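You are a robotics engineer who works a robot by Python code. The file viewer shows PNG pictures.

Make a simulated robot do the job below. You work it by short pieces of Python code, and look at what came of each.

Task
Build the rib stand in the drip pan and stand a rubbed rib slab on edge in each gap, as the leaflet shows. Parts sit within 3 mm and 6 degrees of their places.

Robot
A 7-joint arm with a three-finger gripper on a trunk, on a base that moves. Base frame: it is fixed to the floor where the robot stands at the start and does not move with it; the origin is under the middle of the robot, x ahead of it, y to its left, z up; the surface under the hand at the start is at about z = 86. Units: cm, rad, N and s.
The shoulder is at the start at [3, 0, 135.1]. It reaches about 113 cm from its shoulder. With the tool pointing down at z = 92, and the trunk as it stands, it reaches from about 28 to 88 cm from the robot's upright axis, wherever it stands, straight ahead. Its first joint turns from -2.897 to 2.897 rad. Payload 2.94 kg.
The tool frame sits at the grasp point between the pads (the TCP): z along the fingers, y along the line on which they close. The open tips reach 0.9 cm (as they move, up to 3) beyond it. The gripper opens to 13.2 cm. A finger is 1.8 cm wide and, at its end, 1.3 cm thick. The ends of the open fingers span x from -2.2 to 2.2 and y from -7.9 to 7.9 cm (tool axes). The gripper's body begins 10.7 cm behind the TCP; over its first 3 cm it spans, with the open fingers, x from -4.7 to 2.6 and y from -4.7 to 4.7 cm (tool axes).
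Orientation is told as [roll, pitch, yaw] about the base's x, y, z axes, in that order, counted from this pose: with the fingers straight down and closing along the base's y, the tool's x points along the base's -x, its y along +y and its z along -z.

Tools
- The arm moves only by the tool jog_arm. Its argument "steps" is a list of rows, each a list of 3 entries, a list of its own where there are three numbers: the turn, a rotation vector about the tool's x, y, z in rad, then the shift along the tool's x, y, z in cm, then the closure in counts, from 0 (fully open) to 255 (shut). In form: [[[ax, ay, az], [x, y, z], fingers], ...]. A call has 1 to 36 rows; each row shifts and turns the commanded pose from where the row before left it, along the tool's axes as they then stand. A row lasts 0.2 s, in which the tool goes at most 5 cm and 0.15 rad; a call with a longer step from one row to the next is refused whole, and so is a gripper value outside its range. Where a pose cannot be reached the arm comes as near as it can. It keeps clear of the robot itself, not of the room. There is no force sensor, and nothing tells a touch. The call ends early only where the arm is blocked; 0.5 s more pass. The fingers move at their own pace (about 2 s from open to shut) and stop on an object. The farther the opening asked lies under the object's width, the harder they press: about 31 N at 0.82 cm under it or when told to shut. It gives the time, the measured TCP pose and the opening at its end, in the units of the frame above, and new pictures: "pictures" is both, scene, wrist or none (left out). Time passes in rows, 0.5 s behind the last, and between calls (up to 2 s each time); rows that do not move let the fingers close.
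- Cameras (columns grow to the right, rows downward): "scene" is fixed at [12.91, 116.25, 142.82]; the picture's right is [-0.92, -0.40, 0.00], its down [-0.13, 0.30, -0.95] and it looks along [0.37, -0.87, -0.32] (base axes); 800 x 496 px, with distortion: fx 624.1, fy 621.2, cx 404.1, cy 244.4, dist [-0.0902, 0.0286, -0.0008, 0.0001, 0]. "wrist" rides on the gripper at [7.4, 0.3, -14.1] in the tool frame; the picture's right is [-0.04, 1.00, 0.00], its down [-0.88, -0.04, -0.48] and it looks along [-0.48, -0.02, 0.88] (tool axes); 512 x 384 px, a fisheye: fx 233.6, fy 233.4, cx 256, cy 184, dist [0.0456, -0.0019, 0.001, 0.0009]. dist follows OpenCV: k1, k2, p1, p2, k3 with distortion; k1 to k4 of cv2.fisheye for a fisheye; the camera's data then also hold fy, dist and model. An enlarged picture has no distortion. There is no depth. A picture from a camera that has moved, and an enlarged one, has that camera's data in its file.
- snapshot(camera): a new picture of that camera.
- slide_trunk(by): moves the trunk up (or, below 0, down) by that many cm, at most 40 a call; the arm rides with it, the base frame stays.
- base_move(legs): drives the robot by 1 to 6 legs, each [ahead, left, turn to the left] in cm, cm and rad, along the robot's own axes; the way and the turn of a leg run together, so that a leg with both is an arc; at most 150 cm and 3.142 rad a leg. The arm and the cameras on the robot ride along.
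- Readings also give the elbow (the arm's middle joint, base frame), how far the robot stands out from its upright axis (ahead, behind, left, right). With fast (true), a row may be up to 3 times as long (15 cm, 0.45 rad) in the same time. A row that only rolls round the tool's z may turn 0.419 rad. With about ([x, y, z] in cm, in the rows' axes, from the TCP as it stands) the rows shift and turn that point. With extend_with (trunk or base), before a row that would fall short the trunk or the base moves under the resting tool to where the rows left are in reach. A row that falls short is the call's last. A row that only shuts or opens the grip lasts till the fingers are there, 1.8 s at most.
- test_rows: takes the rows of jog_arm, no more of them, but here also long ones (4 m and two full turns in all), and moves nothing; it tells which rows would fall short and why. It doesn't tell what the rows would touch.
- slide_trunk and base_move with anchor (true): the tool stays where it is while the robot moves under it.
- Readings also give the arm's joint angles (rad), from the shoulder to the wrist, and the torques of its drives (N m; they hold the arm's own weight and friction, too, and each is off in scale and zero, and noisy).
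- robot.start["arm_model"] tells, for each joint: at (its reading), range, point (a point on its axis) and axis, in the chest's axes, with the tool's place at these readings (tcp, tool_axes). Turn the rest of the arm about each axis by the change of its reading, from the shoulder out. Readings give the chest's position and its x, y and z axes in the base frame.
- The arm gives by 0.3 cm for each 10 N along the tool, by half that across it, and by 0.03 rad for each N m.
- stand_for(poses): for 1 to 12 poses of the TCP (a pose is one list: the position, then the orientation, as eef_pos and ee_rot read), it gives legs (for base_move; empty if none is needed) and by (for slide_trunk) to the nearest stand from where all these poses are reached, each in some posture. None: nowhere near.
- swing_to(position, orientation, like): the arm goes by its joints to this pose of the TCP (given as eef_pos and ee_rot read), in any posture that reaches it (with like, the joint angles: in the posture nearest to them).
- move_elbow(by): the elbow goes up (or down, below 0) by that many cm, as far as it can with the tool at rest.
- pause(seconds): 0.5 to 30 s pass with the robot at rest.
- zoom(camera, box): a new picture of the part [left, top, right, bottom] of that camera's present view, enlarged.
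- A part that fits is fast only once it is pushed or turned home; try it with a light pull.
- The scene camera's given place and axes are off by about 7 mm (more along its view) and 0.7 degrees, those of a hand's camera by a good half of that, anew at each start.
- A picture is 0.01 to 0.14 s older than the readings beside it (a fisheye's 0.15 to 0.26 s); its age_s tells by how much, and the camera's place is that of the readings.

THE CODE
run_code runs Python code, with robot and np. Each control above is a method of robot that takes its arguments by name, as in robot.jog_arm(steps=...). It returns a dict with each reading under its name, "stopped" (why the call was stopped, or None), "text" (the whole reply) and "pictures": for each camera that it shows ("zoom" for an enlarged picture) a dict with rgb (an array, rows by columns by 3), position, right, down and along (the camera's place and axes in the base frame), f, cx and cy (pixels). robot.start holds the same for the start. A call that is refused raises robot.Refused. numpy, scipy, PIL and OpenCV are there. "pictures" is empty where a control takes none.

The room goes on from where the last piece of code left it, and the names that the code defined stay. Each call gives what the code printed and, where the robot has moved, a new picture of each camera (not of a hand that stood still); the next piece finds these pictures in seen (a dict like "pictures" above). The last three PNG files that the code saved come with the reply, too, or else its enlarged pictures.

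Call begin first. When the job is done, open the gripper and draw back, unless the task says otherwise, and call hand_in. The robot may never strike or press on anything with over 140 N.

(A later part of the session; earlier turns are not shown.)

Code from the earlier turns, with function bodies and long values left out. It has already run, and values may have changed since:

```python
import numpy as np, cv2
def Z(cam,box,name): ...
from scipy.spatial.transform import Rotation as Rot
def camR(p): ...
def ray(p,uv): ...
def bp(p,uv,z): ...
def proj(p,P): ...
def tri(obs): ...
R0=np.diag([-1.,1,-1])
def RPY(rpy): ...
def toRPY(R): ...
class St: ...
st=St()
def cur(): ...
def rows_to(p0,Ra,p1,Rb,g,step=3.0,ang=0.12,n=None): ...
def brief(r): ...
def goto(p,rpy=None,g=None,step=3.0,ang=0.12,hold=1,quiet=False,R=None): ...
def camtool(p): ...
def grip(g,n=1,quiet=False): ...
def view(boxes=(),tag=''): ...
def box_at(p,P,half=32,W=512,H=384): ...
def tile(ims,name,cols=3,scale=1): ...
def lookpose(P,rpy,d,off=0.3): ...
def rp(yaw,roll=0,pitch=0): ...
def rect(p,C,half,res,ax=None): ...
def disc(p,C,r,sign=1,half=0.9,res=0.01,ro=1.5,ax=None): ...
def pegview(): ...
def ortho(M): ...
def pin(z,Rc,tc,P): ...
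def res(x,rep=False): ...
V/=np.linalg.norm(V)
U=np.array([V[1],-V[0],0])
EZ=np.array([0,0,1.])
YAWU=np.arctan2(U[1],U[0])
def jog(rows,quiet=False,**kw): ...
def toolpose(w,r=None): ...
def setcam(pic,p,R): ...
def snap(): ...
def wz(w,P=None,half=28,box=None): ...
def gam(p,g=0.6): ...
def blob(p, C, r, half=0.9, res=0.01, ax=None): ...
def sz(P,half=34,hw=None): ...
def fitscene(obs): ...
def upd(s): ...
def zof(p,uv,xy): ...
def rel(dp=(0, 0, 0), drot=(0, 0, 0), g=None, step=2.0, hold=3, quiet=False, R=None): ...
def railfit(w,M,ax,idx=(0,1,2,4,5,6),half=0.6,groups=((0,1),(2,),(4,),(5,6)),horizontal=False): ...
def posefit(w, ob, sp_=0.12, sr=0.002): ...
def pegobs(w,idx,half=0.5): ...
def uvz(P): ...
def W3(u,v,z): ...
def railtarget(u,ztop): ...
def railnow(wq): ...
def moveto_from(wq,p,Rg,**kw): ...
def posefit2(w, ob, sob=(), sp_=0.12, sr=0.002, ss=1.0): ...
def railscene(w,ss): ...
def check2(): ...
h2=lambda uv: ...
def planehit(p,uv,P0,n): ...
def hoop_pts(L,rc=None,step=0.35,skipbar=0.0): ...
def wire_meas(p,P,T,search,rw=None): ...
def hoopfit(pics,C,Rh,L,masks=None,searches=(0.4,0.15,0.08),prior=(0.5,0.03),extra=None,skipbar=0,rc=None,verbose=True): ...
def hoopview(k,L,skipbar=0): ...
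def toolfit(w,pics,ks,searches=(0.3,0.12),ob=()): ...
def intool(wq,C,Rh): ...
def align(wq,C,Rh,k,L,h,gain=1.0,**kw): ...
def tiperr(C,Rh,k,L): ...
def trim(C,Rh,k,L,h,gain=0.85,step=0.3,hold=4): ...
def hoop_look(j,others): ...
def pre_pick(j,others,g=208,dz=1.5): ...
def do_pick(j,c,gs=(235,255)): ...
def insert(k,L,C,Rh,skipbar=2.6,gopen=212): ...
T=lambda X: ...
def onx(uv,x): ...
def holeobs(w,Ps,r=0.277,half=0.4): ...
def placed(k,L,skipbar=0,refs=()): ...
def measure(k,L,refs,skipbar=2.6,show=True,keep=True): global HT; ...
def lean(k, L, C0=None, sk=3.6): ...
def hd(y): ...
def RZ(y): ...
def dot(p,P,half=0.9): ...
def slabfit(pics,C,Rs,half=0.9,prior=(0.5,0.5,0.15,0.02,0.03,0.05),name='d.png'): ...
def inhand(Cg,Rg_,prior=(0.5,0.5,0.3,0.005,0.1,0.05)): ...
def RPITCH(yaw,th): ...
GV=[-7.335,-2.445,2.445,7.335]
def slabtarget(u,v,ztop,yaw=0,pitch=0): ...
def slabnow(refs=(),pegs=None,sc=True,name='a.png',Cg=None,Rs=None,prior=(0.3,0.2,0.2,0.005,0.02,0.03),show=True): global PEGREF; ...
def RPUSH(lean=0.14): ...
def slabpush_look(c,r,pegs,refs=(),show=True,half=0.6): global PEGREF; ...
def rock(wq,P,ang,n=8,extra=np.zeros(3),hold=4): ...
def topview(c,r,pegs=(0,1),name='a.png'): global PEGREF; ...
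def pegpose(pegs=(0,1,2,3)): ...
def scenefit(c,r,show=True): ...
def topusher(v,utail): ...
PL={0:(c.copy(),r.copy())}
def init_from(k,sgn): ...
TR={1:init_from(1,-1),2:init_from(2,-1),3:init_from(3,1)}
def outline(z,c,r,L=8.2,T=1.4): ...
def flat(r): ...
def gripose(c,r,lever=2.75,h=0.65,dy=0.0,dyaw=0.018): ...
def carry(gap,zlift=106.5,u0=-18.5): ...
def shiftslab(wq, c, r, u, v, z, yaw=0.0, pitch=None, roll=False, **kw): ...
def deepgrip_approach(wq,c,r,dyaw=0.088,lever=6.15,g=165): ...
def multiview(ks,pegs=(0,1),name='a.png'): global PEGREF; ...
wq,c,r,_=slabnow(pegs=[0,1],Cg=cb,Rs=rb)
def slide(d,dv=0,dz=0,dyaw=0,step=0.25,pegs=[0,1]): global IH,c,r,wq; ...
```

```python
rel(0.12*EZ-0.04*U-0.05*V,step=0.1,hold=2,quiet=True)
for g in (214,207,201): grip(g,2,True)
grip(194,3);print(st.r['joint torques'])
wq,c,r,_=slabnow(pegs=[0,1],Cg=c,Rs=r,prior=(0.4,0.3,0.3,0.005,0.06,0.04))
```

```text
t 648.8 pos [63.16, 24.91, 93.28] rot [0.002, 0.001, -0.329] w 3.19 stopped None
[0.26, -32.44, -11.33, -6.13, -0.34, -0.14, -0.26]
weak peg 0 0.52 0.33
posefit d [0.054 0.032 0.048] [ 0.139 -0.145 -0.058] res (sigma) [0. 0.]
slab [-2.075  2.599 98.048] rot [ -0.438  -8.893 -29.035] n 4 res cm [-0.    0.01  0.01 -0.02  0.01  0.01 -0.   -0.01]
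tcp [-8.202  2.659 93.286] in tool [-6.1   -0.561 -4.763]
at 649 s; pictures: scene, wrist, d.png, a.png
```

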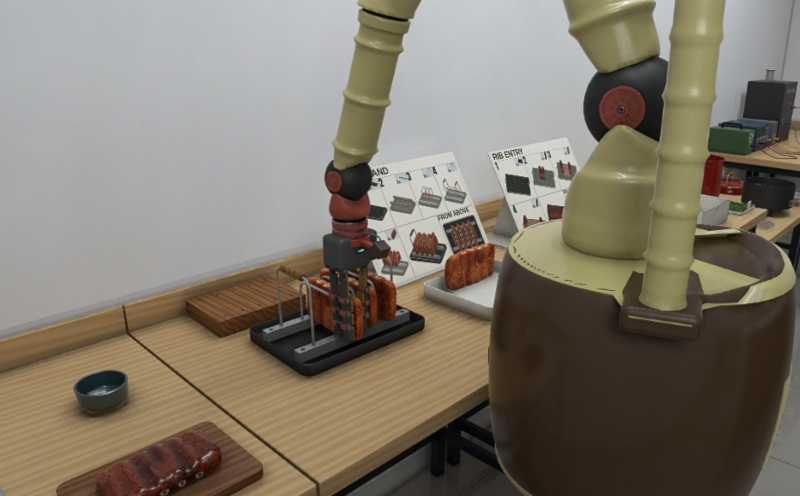

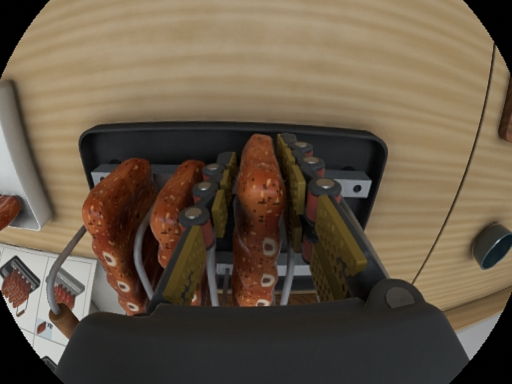

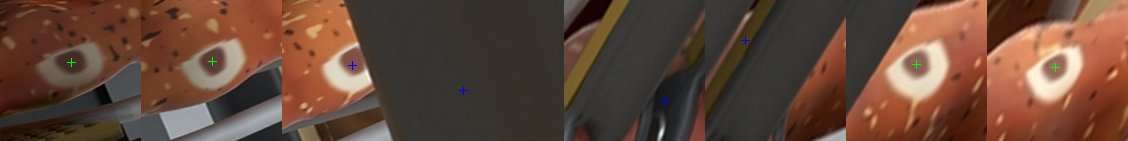

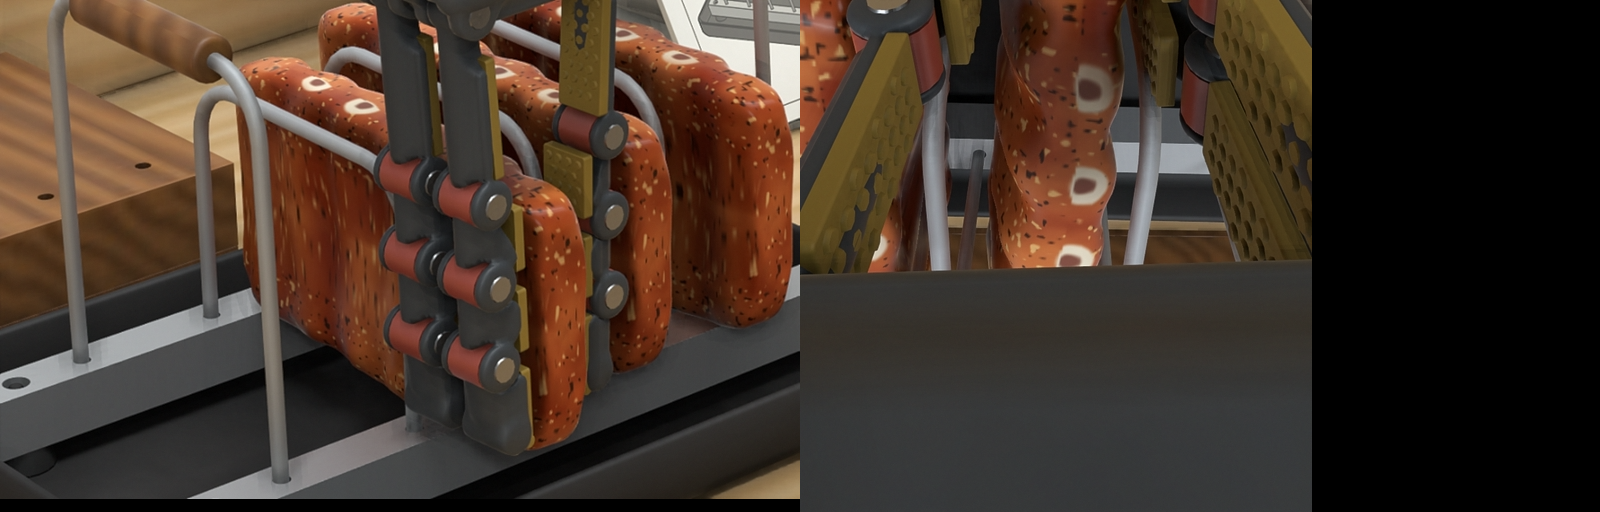

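```python
rel(-4.5*U-0.2*V,step=0.5,hold=1,quiet=True)
rel(-2*U+14*EZ,step=3,hold=1,quiet=True)
goto(W3(-17,-2.4,109),R=RPY([0,0,YAWU]),g=20,hold=5)
PL[2]=(c,r)
wq,z,s=multiview([0,1,2])
```

```text
t 654.8 pos [53.38, 23.98, 108.96] rot [0.001, 0.002, -0.416] w 12.12 stopped None
weak peg 1 0.35 0.57
posefit d [-0.023 -0.014 -0.002] [-0.069  0.131 -0.113] res (sigma) [-0. -0.]
slab [-0.051 -7.436 98.068] rot [  0.045  -1.405 -17.668] n 8 res cm [0.02 0.03 0.02 0.02 0.02 0.02 0.02 0.02 0.03 0.02 0.03 0.02 0.03 0.02 0.03 0.01]
slab [ 0.086 -2.429 98.066] rot [-0.014 -1.716 -8.074] n 8 res cm [0.02 0.03 0.01 0.02 0.01 0.02 0.02 0.02 0.02 0.02 0.03 0.02 0.03 0.02 0.02 0.02]
slab [-2.137  2.617 98.072] rot [  0.06   -1.774 -30.489] n 8 res cm [0.02 0.03 0.01 0.03 0.01 0.02 0.02 0.02 0.02 0.02 0.03 0.02 0.02 0.02 0.02 0.02]
at 655 s; pictures: scene, wrist, d.png, a.png
```

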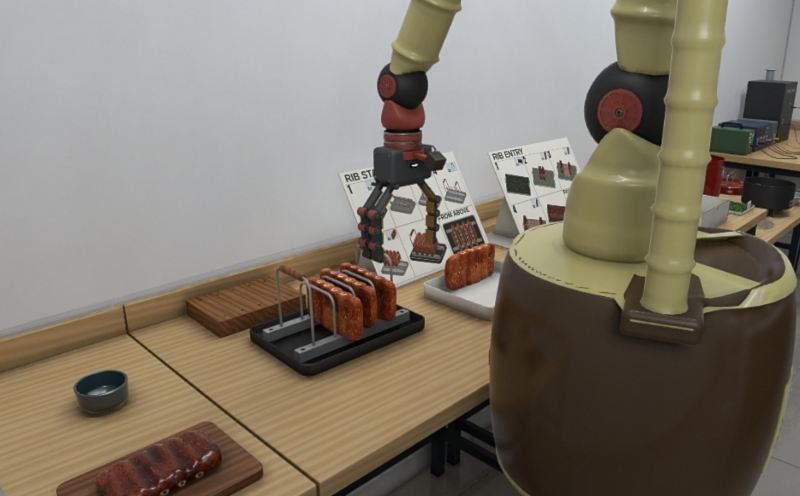

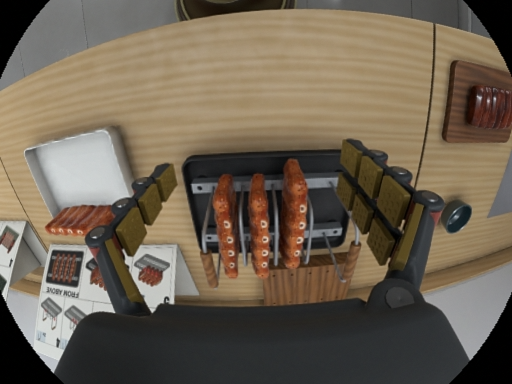

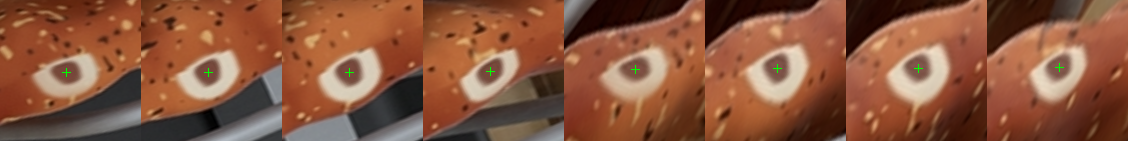

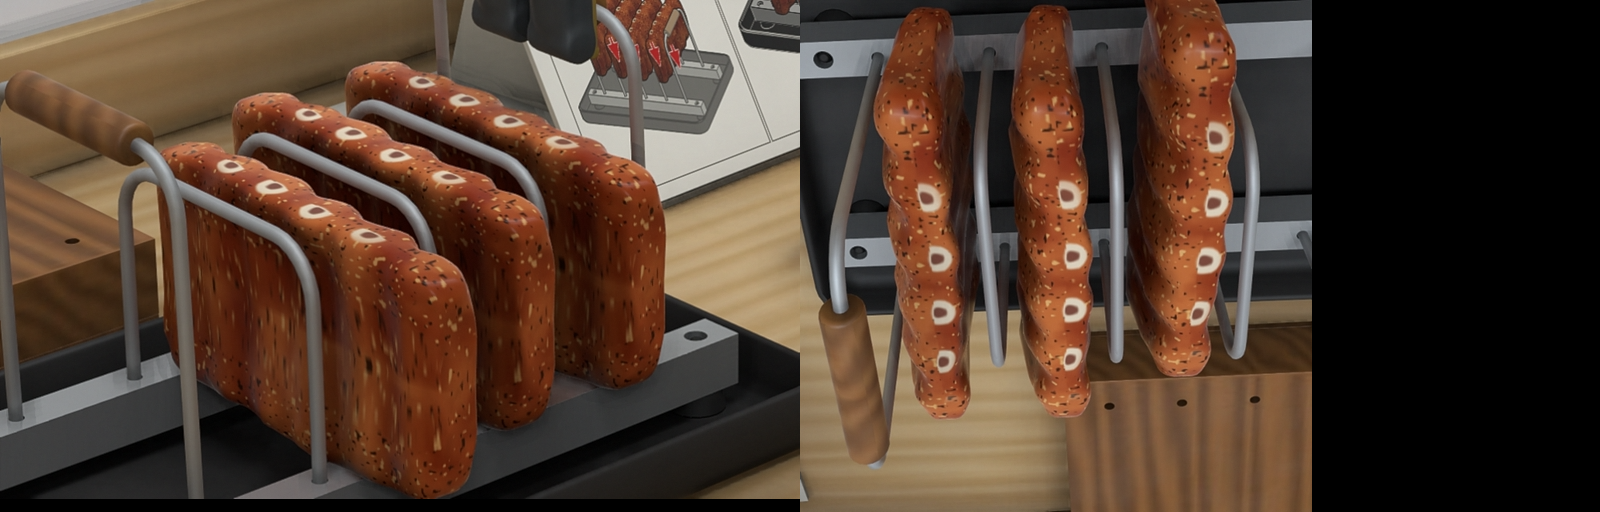

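```python
c,r=PL[2]
kn=topusher(2.76,uvz(c)[0]-8.2)
w=snap();q=uvz(w['tp']);gap=uvz(c)[0]-9.62-q[0];print(q,'gap to contact',gap)
rel((gap-0.25)*U+(92.15-q[2])*EZ+(2.74-q[1])*V,step=0.4,hold=1,quiet=True)
rel(1.35*U-0.25*V,step=0.18,hold=4);print(st.r['joint torques'],uvz(np.array(st.r['eef_pos'])))
c,r=scenefit(c+1.05*U-0.08*V,r)
```

```text
t 662.0 pos [58.31, 27.32, 92.46] rot [0.14, 0.001, -1.983] w 0.02 stopped None
knuckle [-11.591   2.816  93.265]
[-13.542   2.816  92.541] gap to contact 1.7850537513954983
t 665.6 pos [60.88, 25.91, 92.0] rot [0.137, 0.002, -1.984] w 0.02 stopped None
[-0.28, -28.86, -12.0, -6.61, -0.42, -0.62, -0.19] [-10.7     2.523  92.   ]
slab [-1.112  2.539 98.1  ] rot [ -0.001  -0.156 -14.8  ] n 4 res cm [-0.   -0.01  0.    0.    0.    0.   -0.    0.  ]
at 666 s; pictures: scene, wrist, d.png, a.png
```

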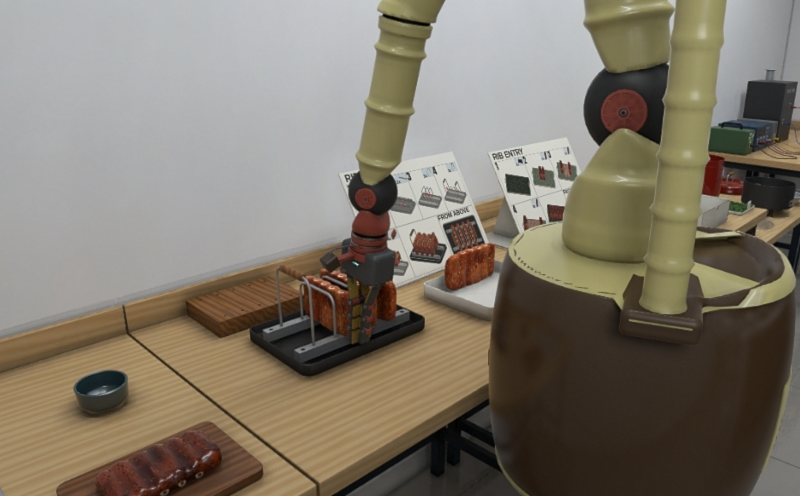

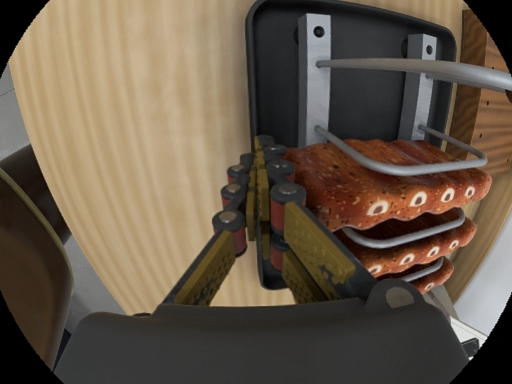

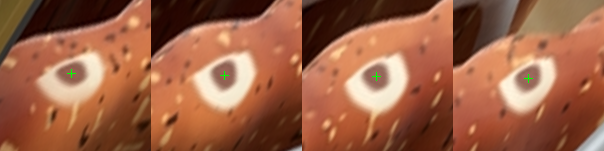

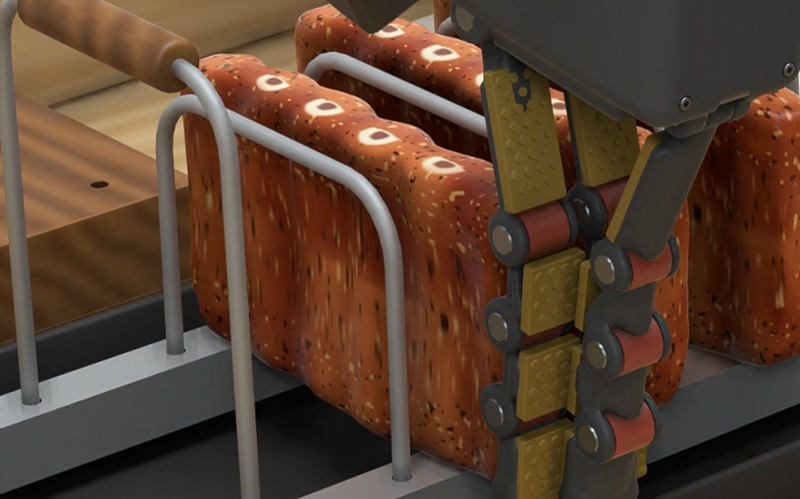

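```python
rel(0.97*U-0.23*V+0.1*EZ,step=0.16,hold=4);print(st.r['joint torques'],uvz(np.array(st.r['eef_pos'])))
c,r=scenefit(c+1.0*U-0.07*V,r)
```

```text
t 667.9 pos [61.57, 25.37, 92.03] rot [0.137, 0.002, -1.984] w 0.02 stopped None
[0.06, -28.8, -11.83, -5.43, -0.38, -0.66, -0.26] [-9.851  2.304 92.03 ]
slab [-0.076  2.434 98.1  ] rot [ 0.002 -0.14   2.226] n 4 res cm [-0.   -0.01  0.    0.    0.    0.   -0.    0.  ]
at 668 s; pictures: scene, wrist, d.png, a.png
```

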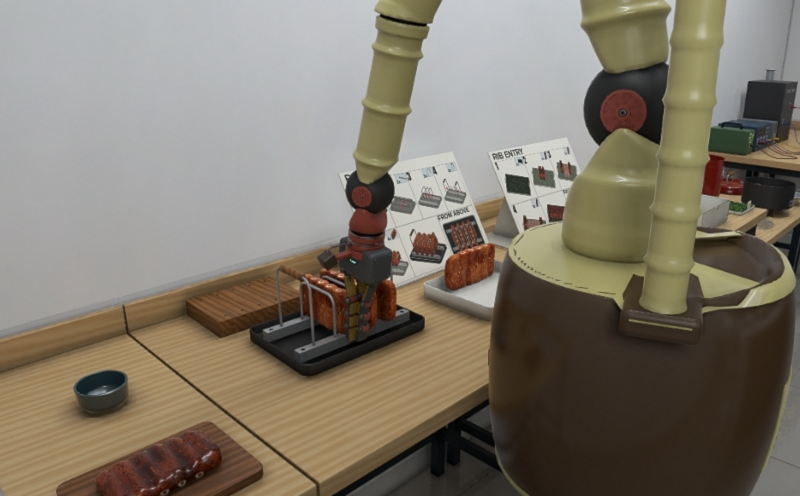

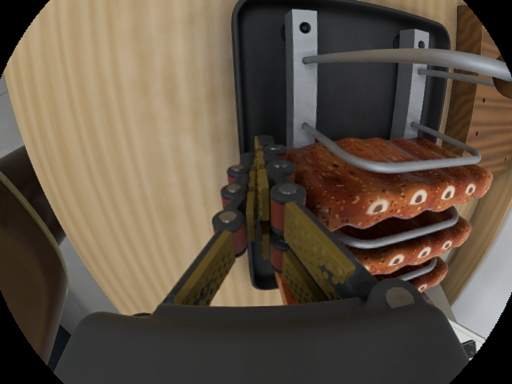

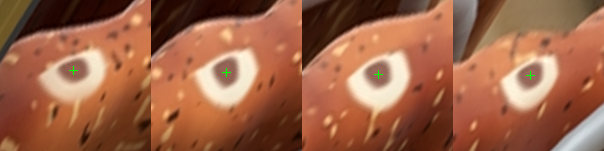

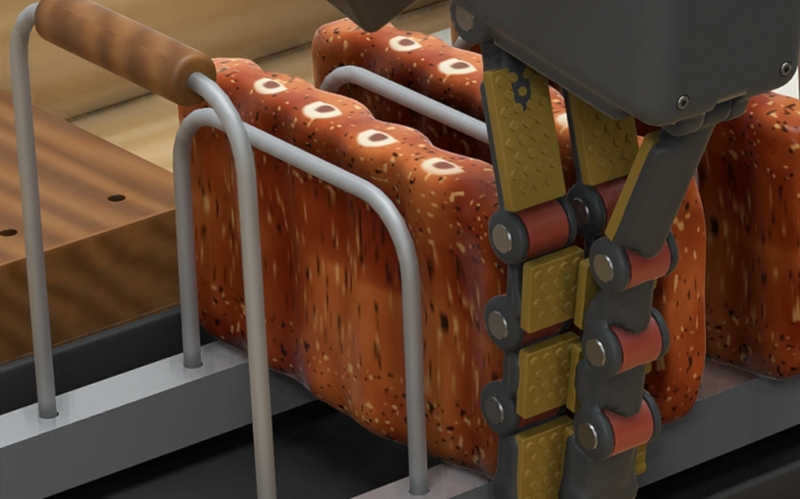

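```python
PL[2]=(c,r)
rel(-3*U,step=1,hold=0,quiet=True);rel(-3*U+16*EZ,step=3,hold=0,quiet=True)
goto(W3(-16,-15,112),R=RPY([0,0,YAWU]),g=130,hold=0,quiet=True)
C,R_=TR[3]
goto(C+R_@[-2.75,5,13],R=R_@R0,g=60,hold=4)
wa3=snap();za3=wz(wa3,C,70)
goto(C+R_@[-2.75,0,7.5],R=R_@R0,g=130,hold=4)
wb=snap();zb=wz(wb,C,80)
c,r,ob=slabfit([za3,zb],C,R_,prior=(0.5,0.5,0.3,0.005,0.02,0.05))
TR[3]=(c,r);c[2]=95.28
tile([outline(za3,c,r),outline(zb,c,r)],'a.png',2);print(st.r['joint angles'])
```

```text
t 679.1 pos [47.91, -17.89, 108.38] rot [-0.002, -0.004, 1.172] w 10.11 stopped None
t 681.4 pos [52.67, -19.77, 102.72] rot [0.002, 0.005, 1.173] w 6.42 stopped None
slab [  0.346 -39.966  95.383] rot [   0.891   -0.868 1585.903] n 6 res cm [-0.    0.01  0.    0.   -0.    0.    0.    0.01  0.   -0.    0.   -0.01]
[0.976, 0.527, 0.691, 1.215, -0.003, 0.703, -2.145]
at 681 s; pictures: scene, wrist, d.png, a.png
```

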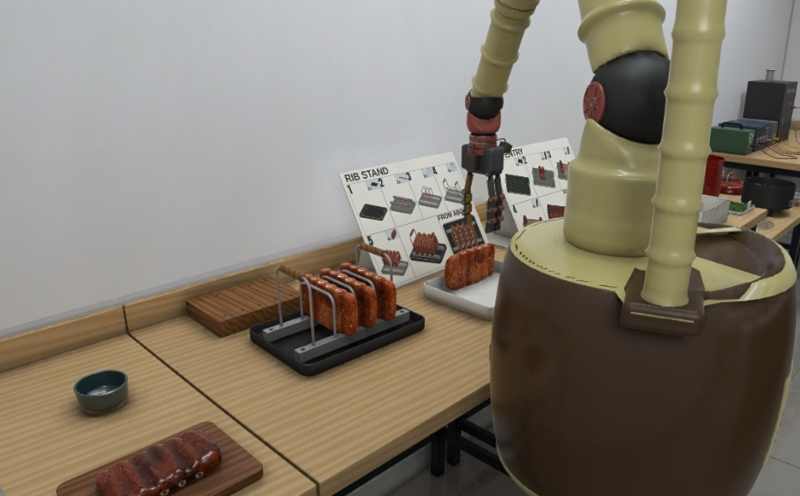

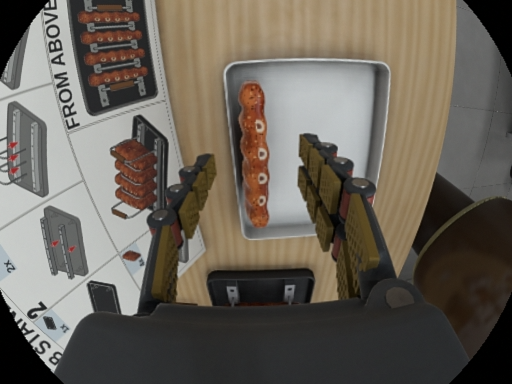

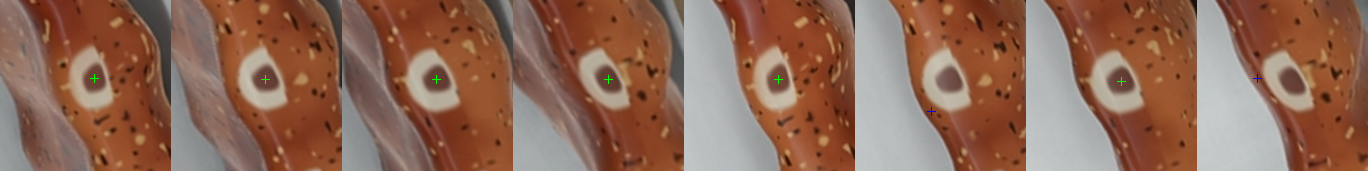

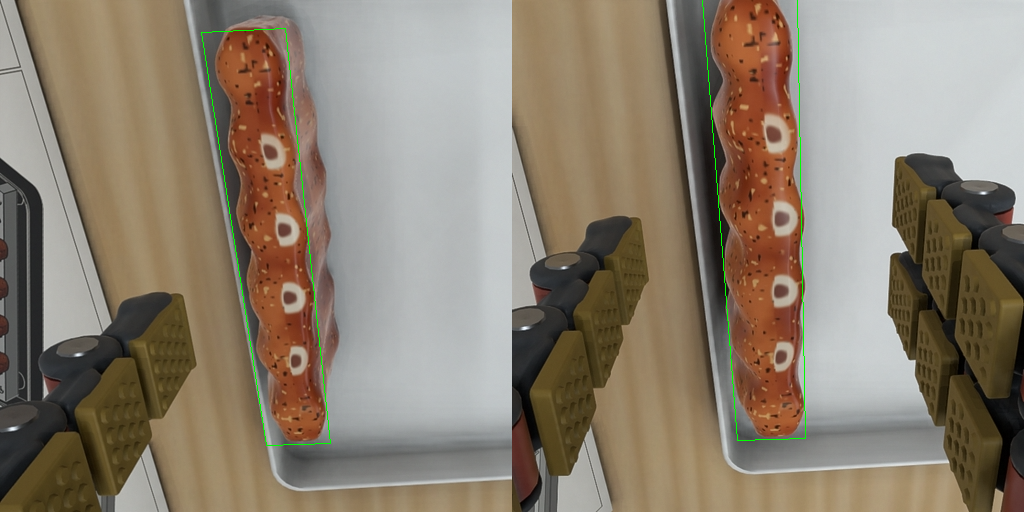

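```python
zl=wz(wb,box=[50,0,190,140]);zl2=wz(wb,box=[70,110,200,240])
p,Rg=gripose(c,r,h=3.6,dy=0.08)
goto(p,R=Rg,g=178,hold=5)
w=snap();z=wz(w,c-r[:,0]*2,75);c,r,ob=slabfit([z],c,flat(r),prior=(0.5,0.5,0.05,0.005,0.01,0.05))
print('in tool',w['tR'].T@(c-w['tp']))
tile([outline(z,c,r),np.rot90(zl['rgb'],-1).copy(),np.rot90(zl2['rgb'],-1).copy()],'a.png',3)
```

```text
t 682.8 pos [53.01, -19.94, 98.88] rot [-0.003, -0.004, 1.193] w 4.03 stopped None
Traceback (most recent call last):
  File "code134", line 4, in <module>
    w=snap();z=wz(w,c-r[:,0]*2,75);c,r,ob=slabfit([z],c,flat(r),prior=(0.5,0.5,0.05,0.005,0.01,0.05))
                                          ~~~~~~~^^^^^^^^^^^^^^^^^^^^^^^^^^^^^^^^^^^^^^^^^^^^^^^^^^^^
  File "code70", line 30, in slabfit
    so=least_squares(f,np.zeros(6));c,r=un(so.x)
  File "code70", line 29, in f
    c,r=un(x);return np.r_[np.concatenate([(proj(p,c+r@DM[i])[0]-uv)*s/0.03 for p,uv,i,s in ob]),x/np.array(prior)]
                           ~~~~~~~~~~~~~~^^^^^^^^^^^^^^^^^^^^^^^^^^^^^^^^^^^^^^^^^^^^^^^^^^^^^^^
ValueError: need at least one array to concatenate
at 683 s; pictures: scene, wrist, 1554_zoom.png, 1555_zoom.png, 1558_zoom.png
```

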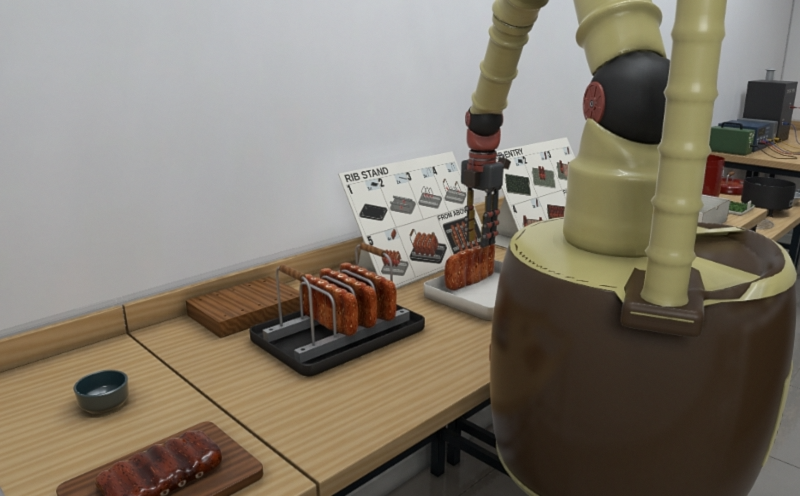

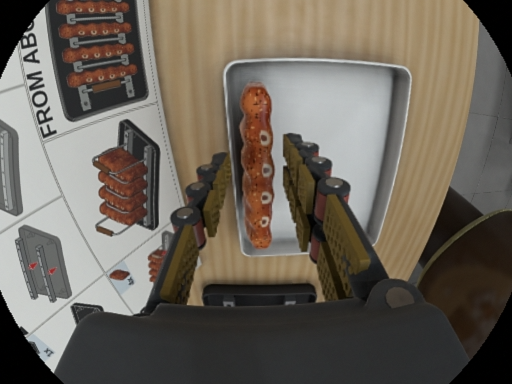

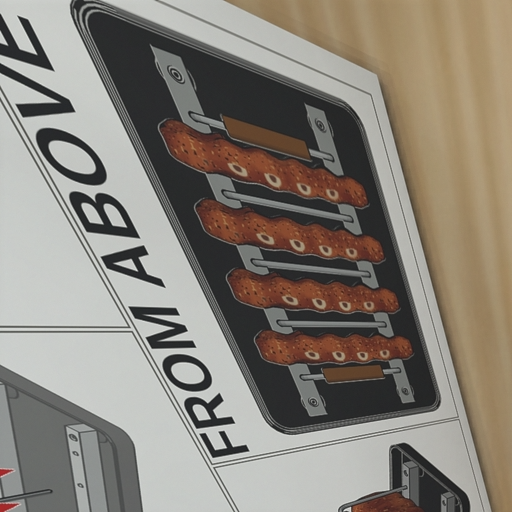

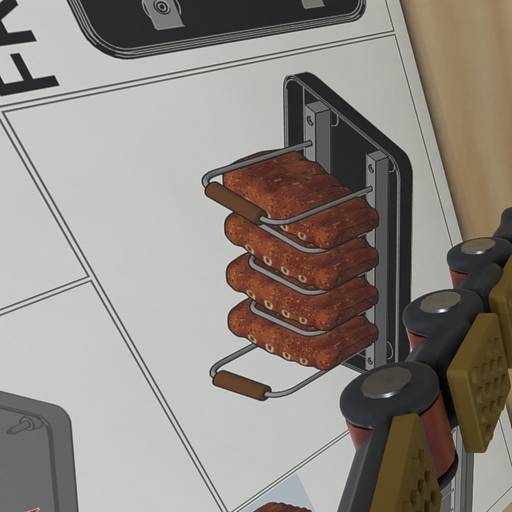

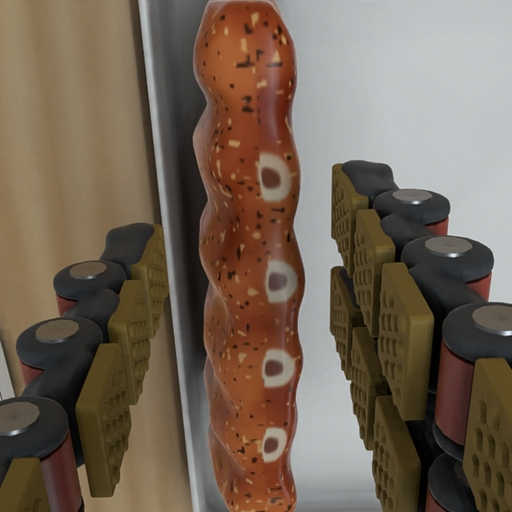

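```python
c,r,ob=slabfit([z],c,flat(r),prior=(0.5,0.5,0.05,0.005,0.01,0.05),half=0.3)
print('in tool',w['tR'].T@(c-w['tp']))
tile([outline(z,c,r)],'a.png')
```

```text
slab [  0.43  -39.912  95.291] rot [   2.693   -2.557 1585.711] n 4 res cm [ 0.    0.01 -0.   -0.    0.   -0.   -0.   -0.01]
in tool [-2.696 -0.026  3.599]
at 683 s; pictures: d.png, a.png
```

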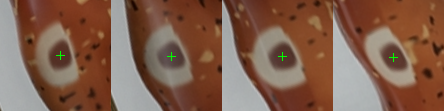

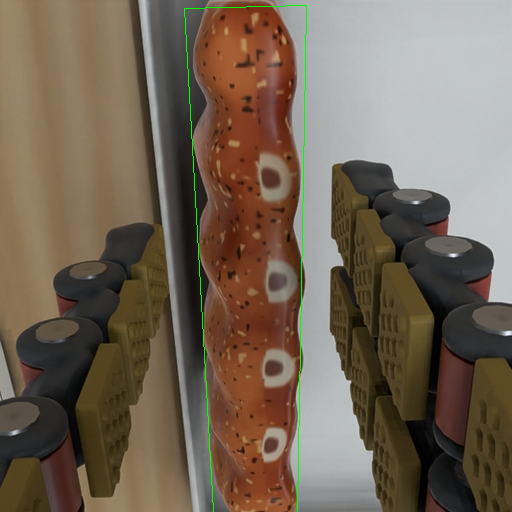

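```python
def inhand(Cg,Rg_,prior=(0.5,0.5,0.3,0.005,0.1,0.05),half=0.35):
    w=snap();z=wz(w,Cg-Rg_[:,0]*2.5,75);c,r,ob=slabfit([z],Cg,Rg_,prior=prior,half=half)
    ct=w['tR'].T@(c-w['tp']);rt=w['tR'].T@r
    print('in tool',ct,Rot.from_matrix(R0.T@rt).as_rotvec()*1000);return w,z,c,r,(ct,rt)
p,Rg=gripose(c,r,h=0.6,dy=0.08)
moveto_from(w,p,Rg,step=1.0,hold=3)
grip(190,1,True);grip(197,1,True);grip(205,1,True);grip(255,2)
w,z,c1,r1,IH=inhand(c,flat(r),prior=(0.5,0.5,0.1,0.005,0.02,0.05))
rel(1.2*EZ,step=0.5,hold=4)
w,z,c1,r1,IH=inhand(c1+1.2*EZ,r1,prior=(0.3,0.3,0.2,0.005,0.1,0.05))
tile([z],'a.png')
```

```text
t 684.1 pos [52.85, -19.96, 95.77] rot [0.004, 0.001, 1.194] w 4.03 stopped None
t 688.5 pos [52.93, -19.93, 95.93] rot [0.005, 0.004, 1.194] w 2.73 stopped None
slab [  0.501 -40.037  95.294] rot [   2.092   -2.062 1590.118] n 3 res cm [ 0.  0. -0.  0.  0. -0.]
in tool [-2.633 -0.152  0.591] [ -6.008  -6.278 -15.346]
t 690.0 pos [52.98, -20.09, 97.23] rot [0.006, 0.007, 1.191] w 2.73 stopped None
slab [  0.569 -40.097  96.516] rot [  10.611  -10.388 1587.184] n 3 res cm [ 0.    0.    0.   -0.01  0.    0.  ]
in tool [-2.696 -0.153  0.708] [ -5.378 -19.35  -16.066]
at 690 s; pictures: scene, wrist, d.png, a.png
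```

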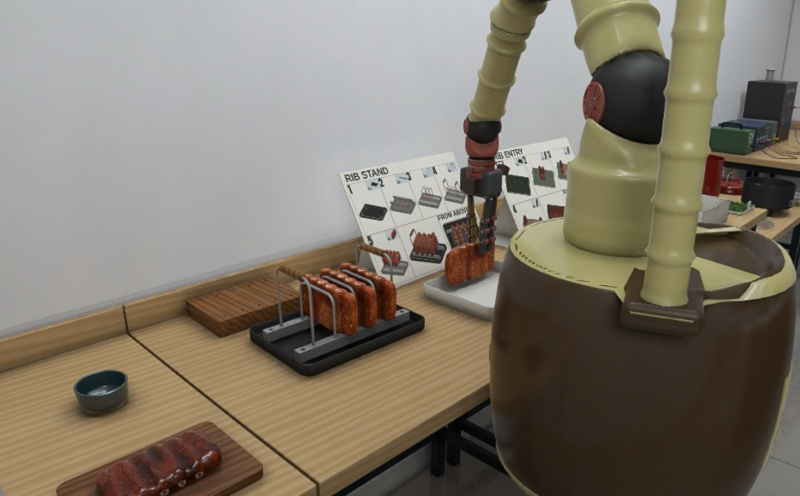

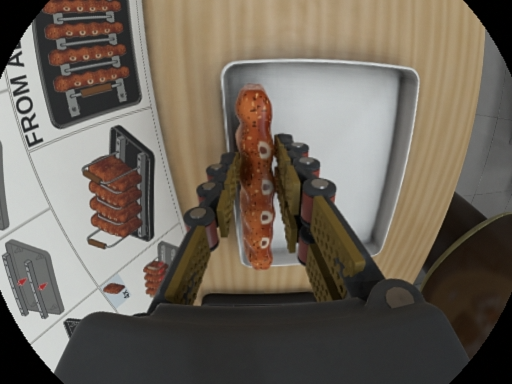

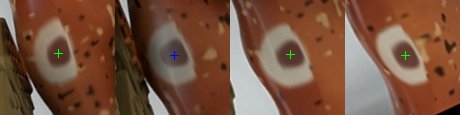

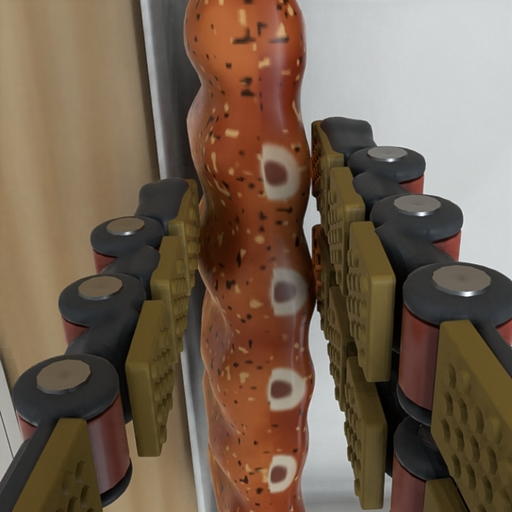

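```python
carry(3)
w=snap();w,z,c1,r1,IH=inhand(w['tp']+w['tR']@IH[0],w['tR']@IH[1],prior=(0.3,0.3,0.2,0.005,0.1,0.05))
wq,c,r,_=slabnow(pegs=[0,1]);print(st.r['joint angles'])
```

```text
t 702.4 pos [54.66, 33.97, 101.49] rot [0.004, 0.013, -0.394] w 2.73 stopped None
slab [-16.871   7.276 100.844] rot [-1.776  1.117  3.959] n 4 res cm [ 0.    0.   -0.01 -0.    0.   -0.    0.    0.  ]
in tool [-2.681 -0.155  0.679] [ -5.326 -13.073 -14.376]
weak peg 1 0.33 0.15
posefit d [ 0.01  -0.004  0.008] [-0.067 -0.046  0.059] res (sigma) [0. 0.]
by grip [-16.86    7.276 100.852] [-1.82   1.048  4.019]
slab [-16.874   7.289 100.919] rot [-1.837  9.361  4.212] n 6 res cm [0.02 0.02 0.01 0.02 0.01 0.01 0.01 0.01 0.04 0.02 0.03 0.01]
tcp [-19.533   7.38  101.57 ] in tool [-2.666 -0.142  0.613]
[-0.002, 0.014, 0.937, 1.871, 0.028, 0.328, 0.368]
at 702 s; pictures: scene, wrist, d.png, a.png
```

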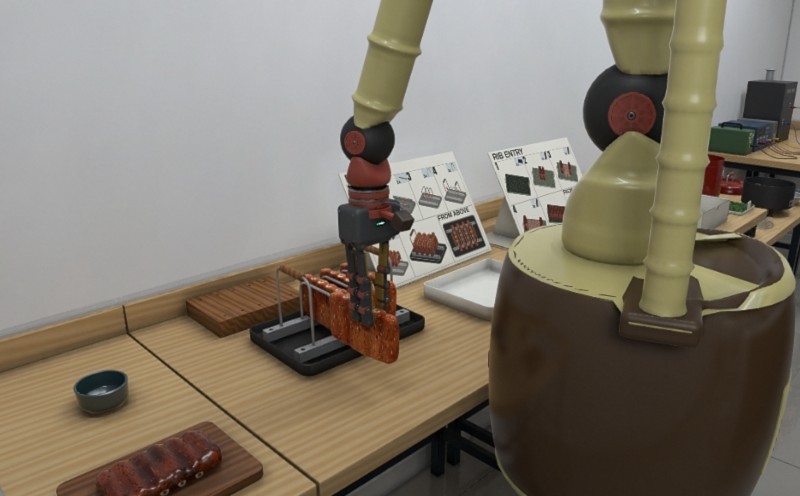

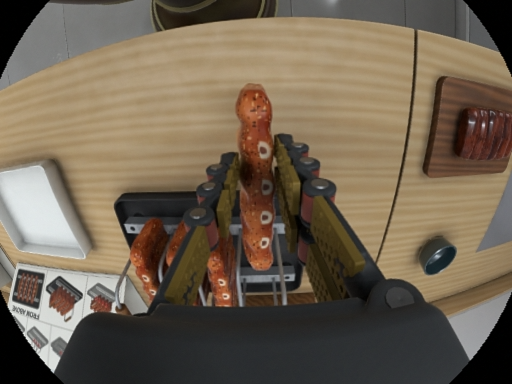

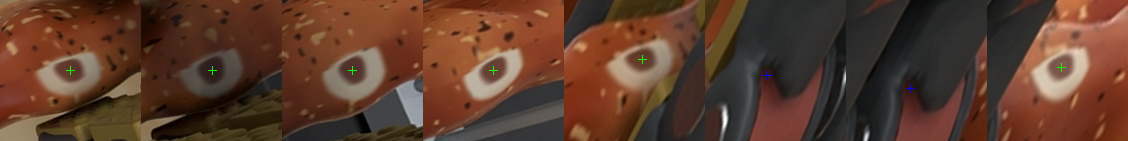

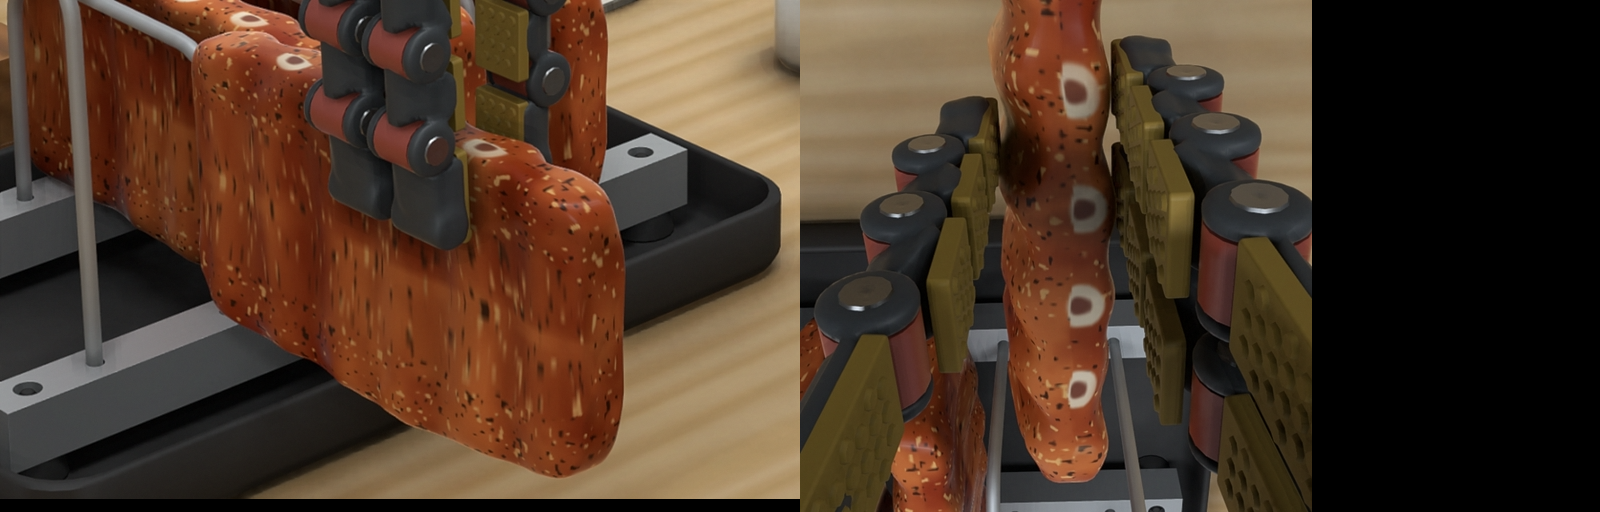

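```python
c,r=_
shiftslab(wq,c,r,-15.5,GV[3]+0.08,98.7,yaw=-0.005,pitch=0.0,step=0.8,hold=2,quiet=True)
rel(4.5*U,step=0.75,hold=4)
wq,c,r,_=slabnow(pegs=[0,1])
```

```text
t 705.9 pos [60.05, 31.68, 99.42] rot [0.008, 0.011, -0.404] w 2.73 stopped None
weak peg 1 0.34 0.21
posefit d [-0.05  -0.063  0.05 ] [-0.474  0.146 -0.289] res (sigma) [-0.  0.]
by grip [-11.044   7.346  98.703] [ 2.312 -1.324 -5.509]
slab [-11.092   7.359  98.829] rot [ 2.348  9.2   -4.503] n 6 res cm [0.02 0.02 0.01 0.02 0.02 0.02 0.02 0.02 0.05 0.02 0.04 0.02]
tcp [-13.718   7.472  99.415] in tool [-2.632 -0.141  0.555]
at 706 s; pictures: scene, wrist, d.png, a.png
```

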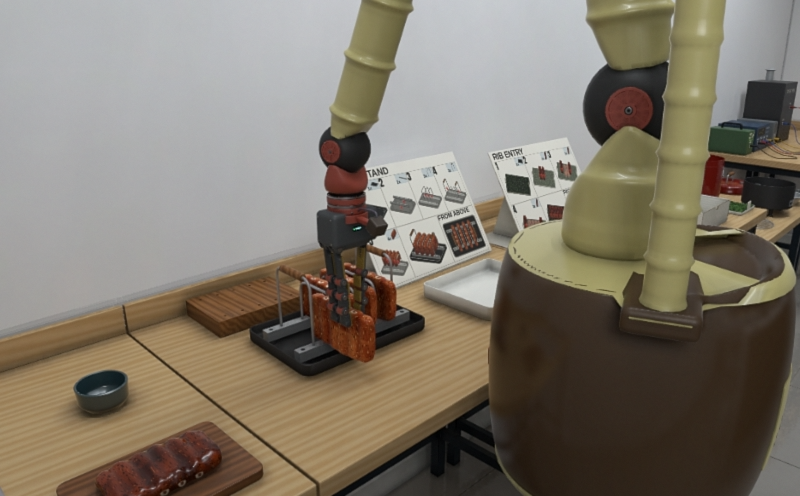

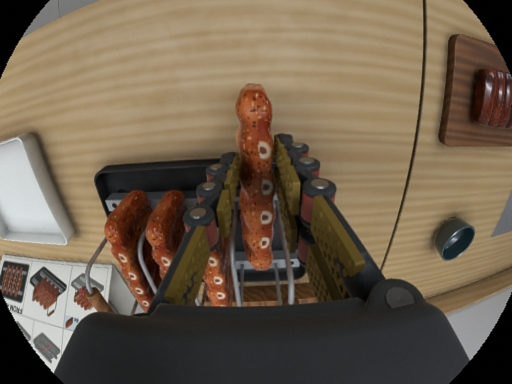

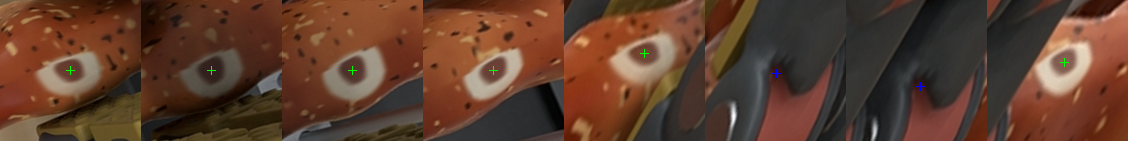

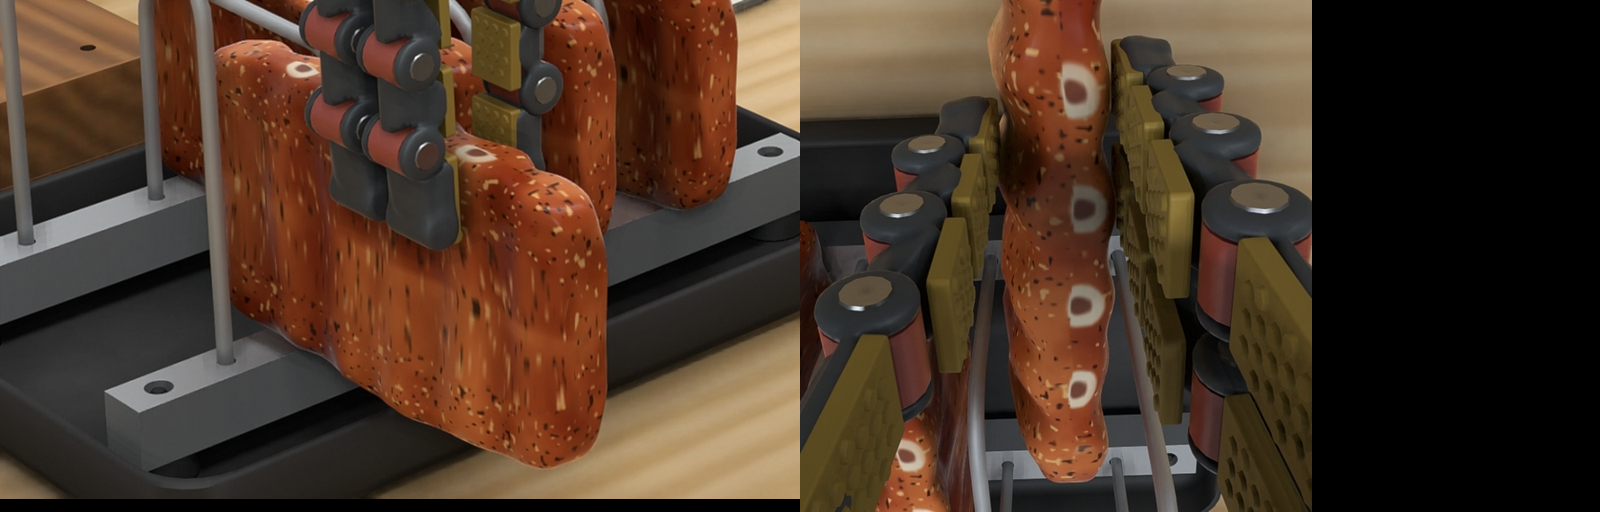

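```python
c,r=_
shiftslab(wq,c,r,-5.9,GV[3]+0.12,98.5,yaw=-0.005,pitch=0.0,step=0.6,hold=4);print(st.r['joint torques'])
wq,c,r,_=slabnow(pegs=[0,1])
```

```text
t 708.7 pos [64.95, 29.62, 99.09] rot [0.008, 0.011, -0.404] w 2.73 stopped None
[0.13, -33.09, -13.45, -8.57, -0.23, -0.24, -0.18]
weak peg 0 0.19 0.56
weak peg 1 0.37 0.39
by grip [-5.787  7.476 98.384] [ 1.404 -1.34  -4.674]
slab [-5.895  7.475 98.578] rot [ 1.486 18.054 -3.009] n 5 res cm [ 0.   -0.    0.    0.01 -0.    0.01  0.   -0.    0.01  0.01]
tcp [-8.461  7.601 99.095] in tool [-2.571 -0.154  0.486]
at 709 s; pictures: scene, wrist, d.png, a.png
```

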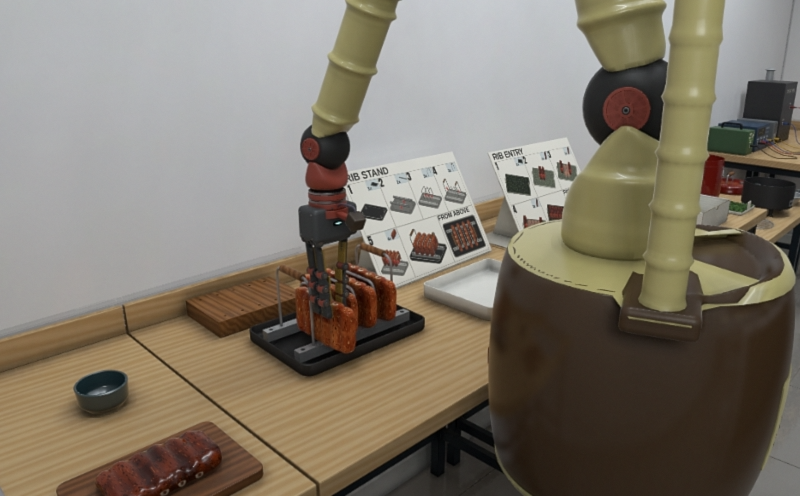

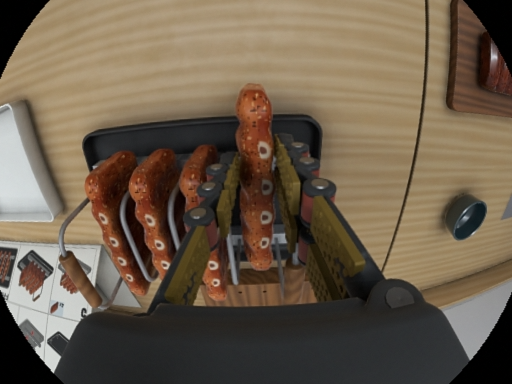

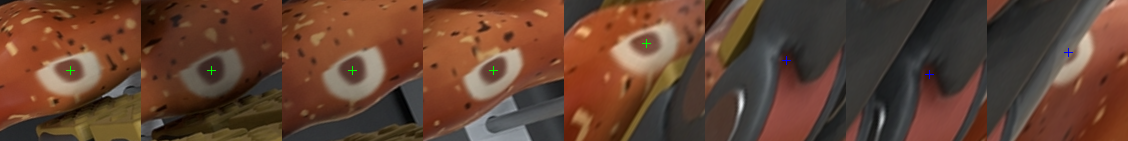

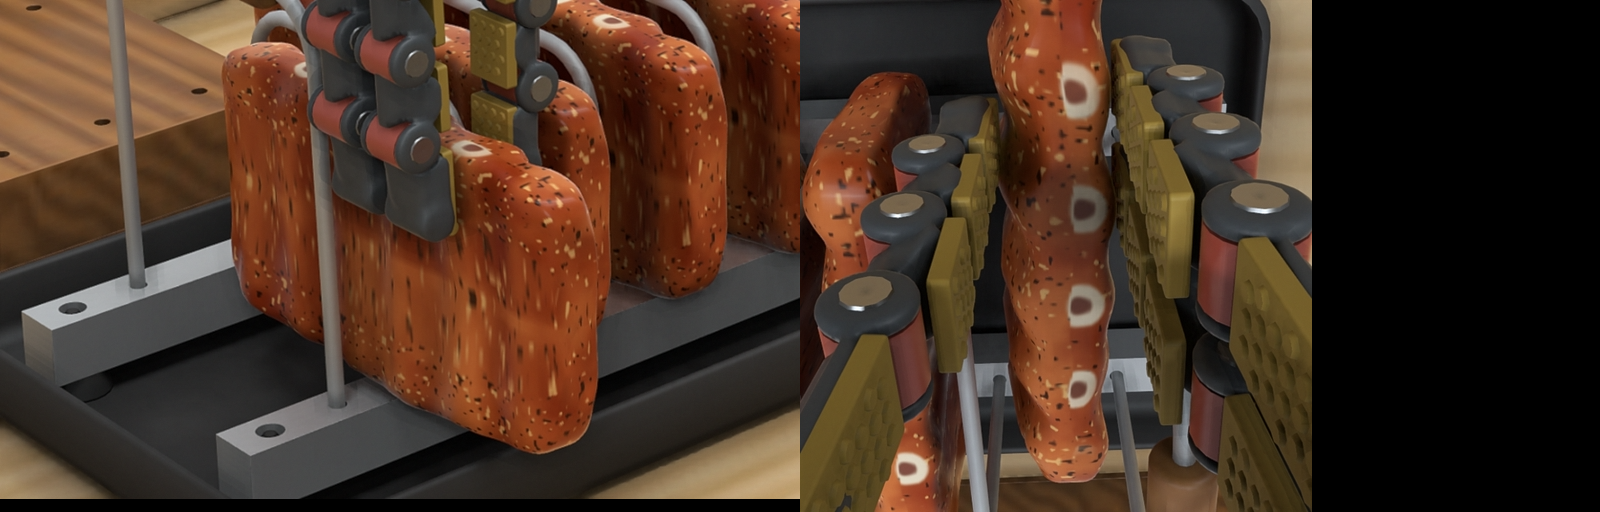

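```python
rel(-0.55*EZ,step=0.15,hold=4);print(st.r['joint torques'])
wq,c,r,_=slabnow(pegs=[])
```

```text
t 710.4 pos [64.83, 29.64, 98.83] rot [0.005, 0.013, -0.408] w 2.73 stopped None
[0.11, -31.72, -12.03, -6.67, -0.16, -0.25, -0.09]
by grip [-5.87   7.434 98.034] [-0.313 -0.597 -9.17 ]
slab [-5.917  7.438 98.127] rot [-0.25   8.989 -8.789] n 5 res cm [ 0.01  0.01  0.    0.   -0.    0.   -0.   -0.    0.02  0.01]
tcp [-8.543  7.572 98.748] in tool [-2.632 -0.151  0.587]
at 710 s; pictures: scene, wrist, d.png, a.png
```

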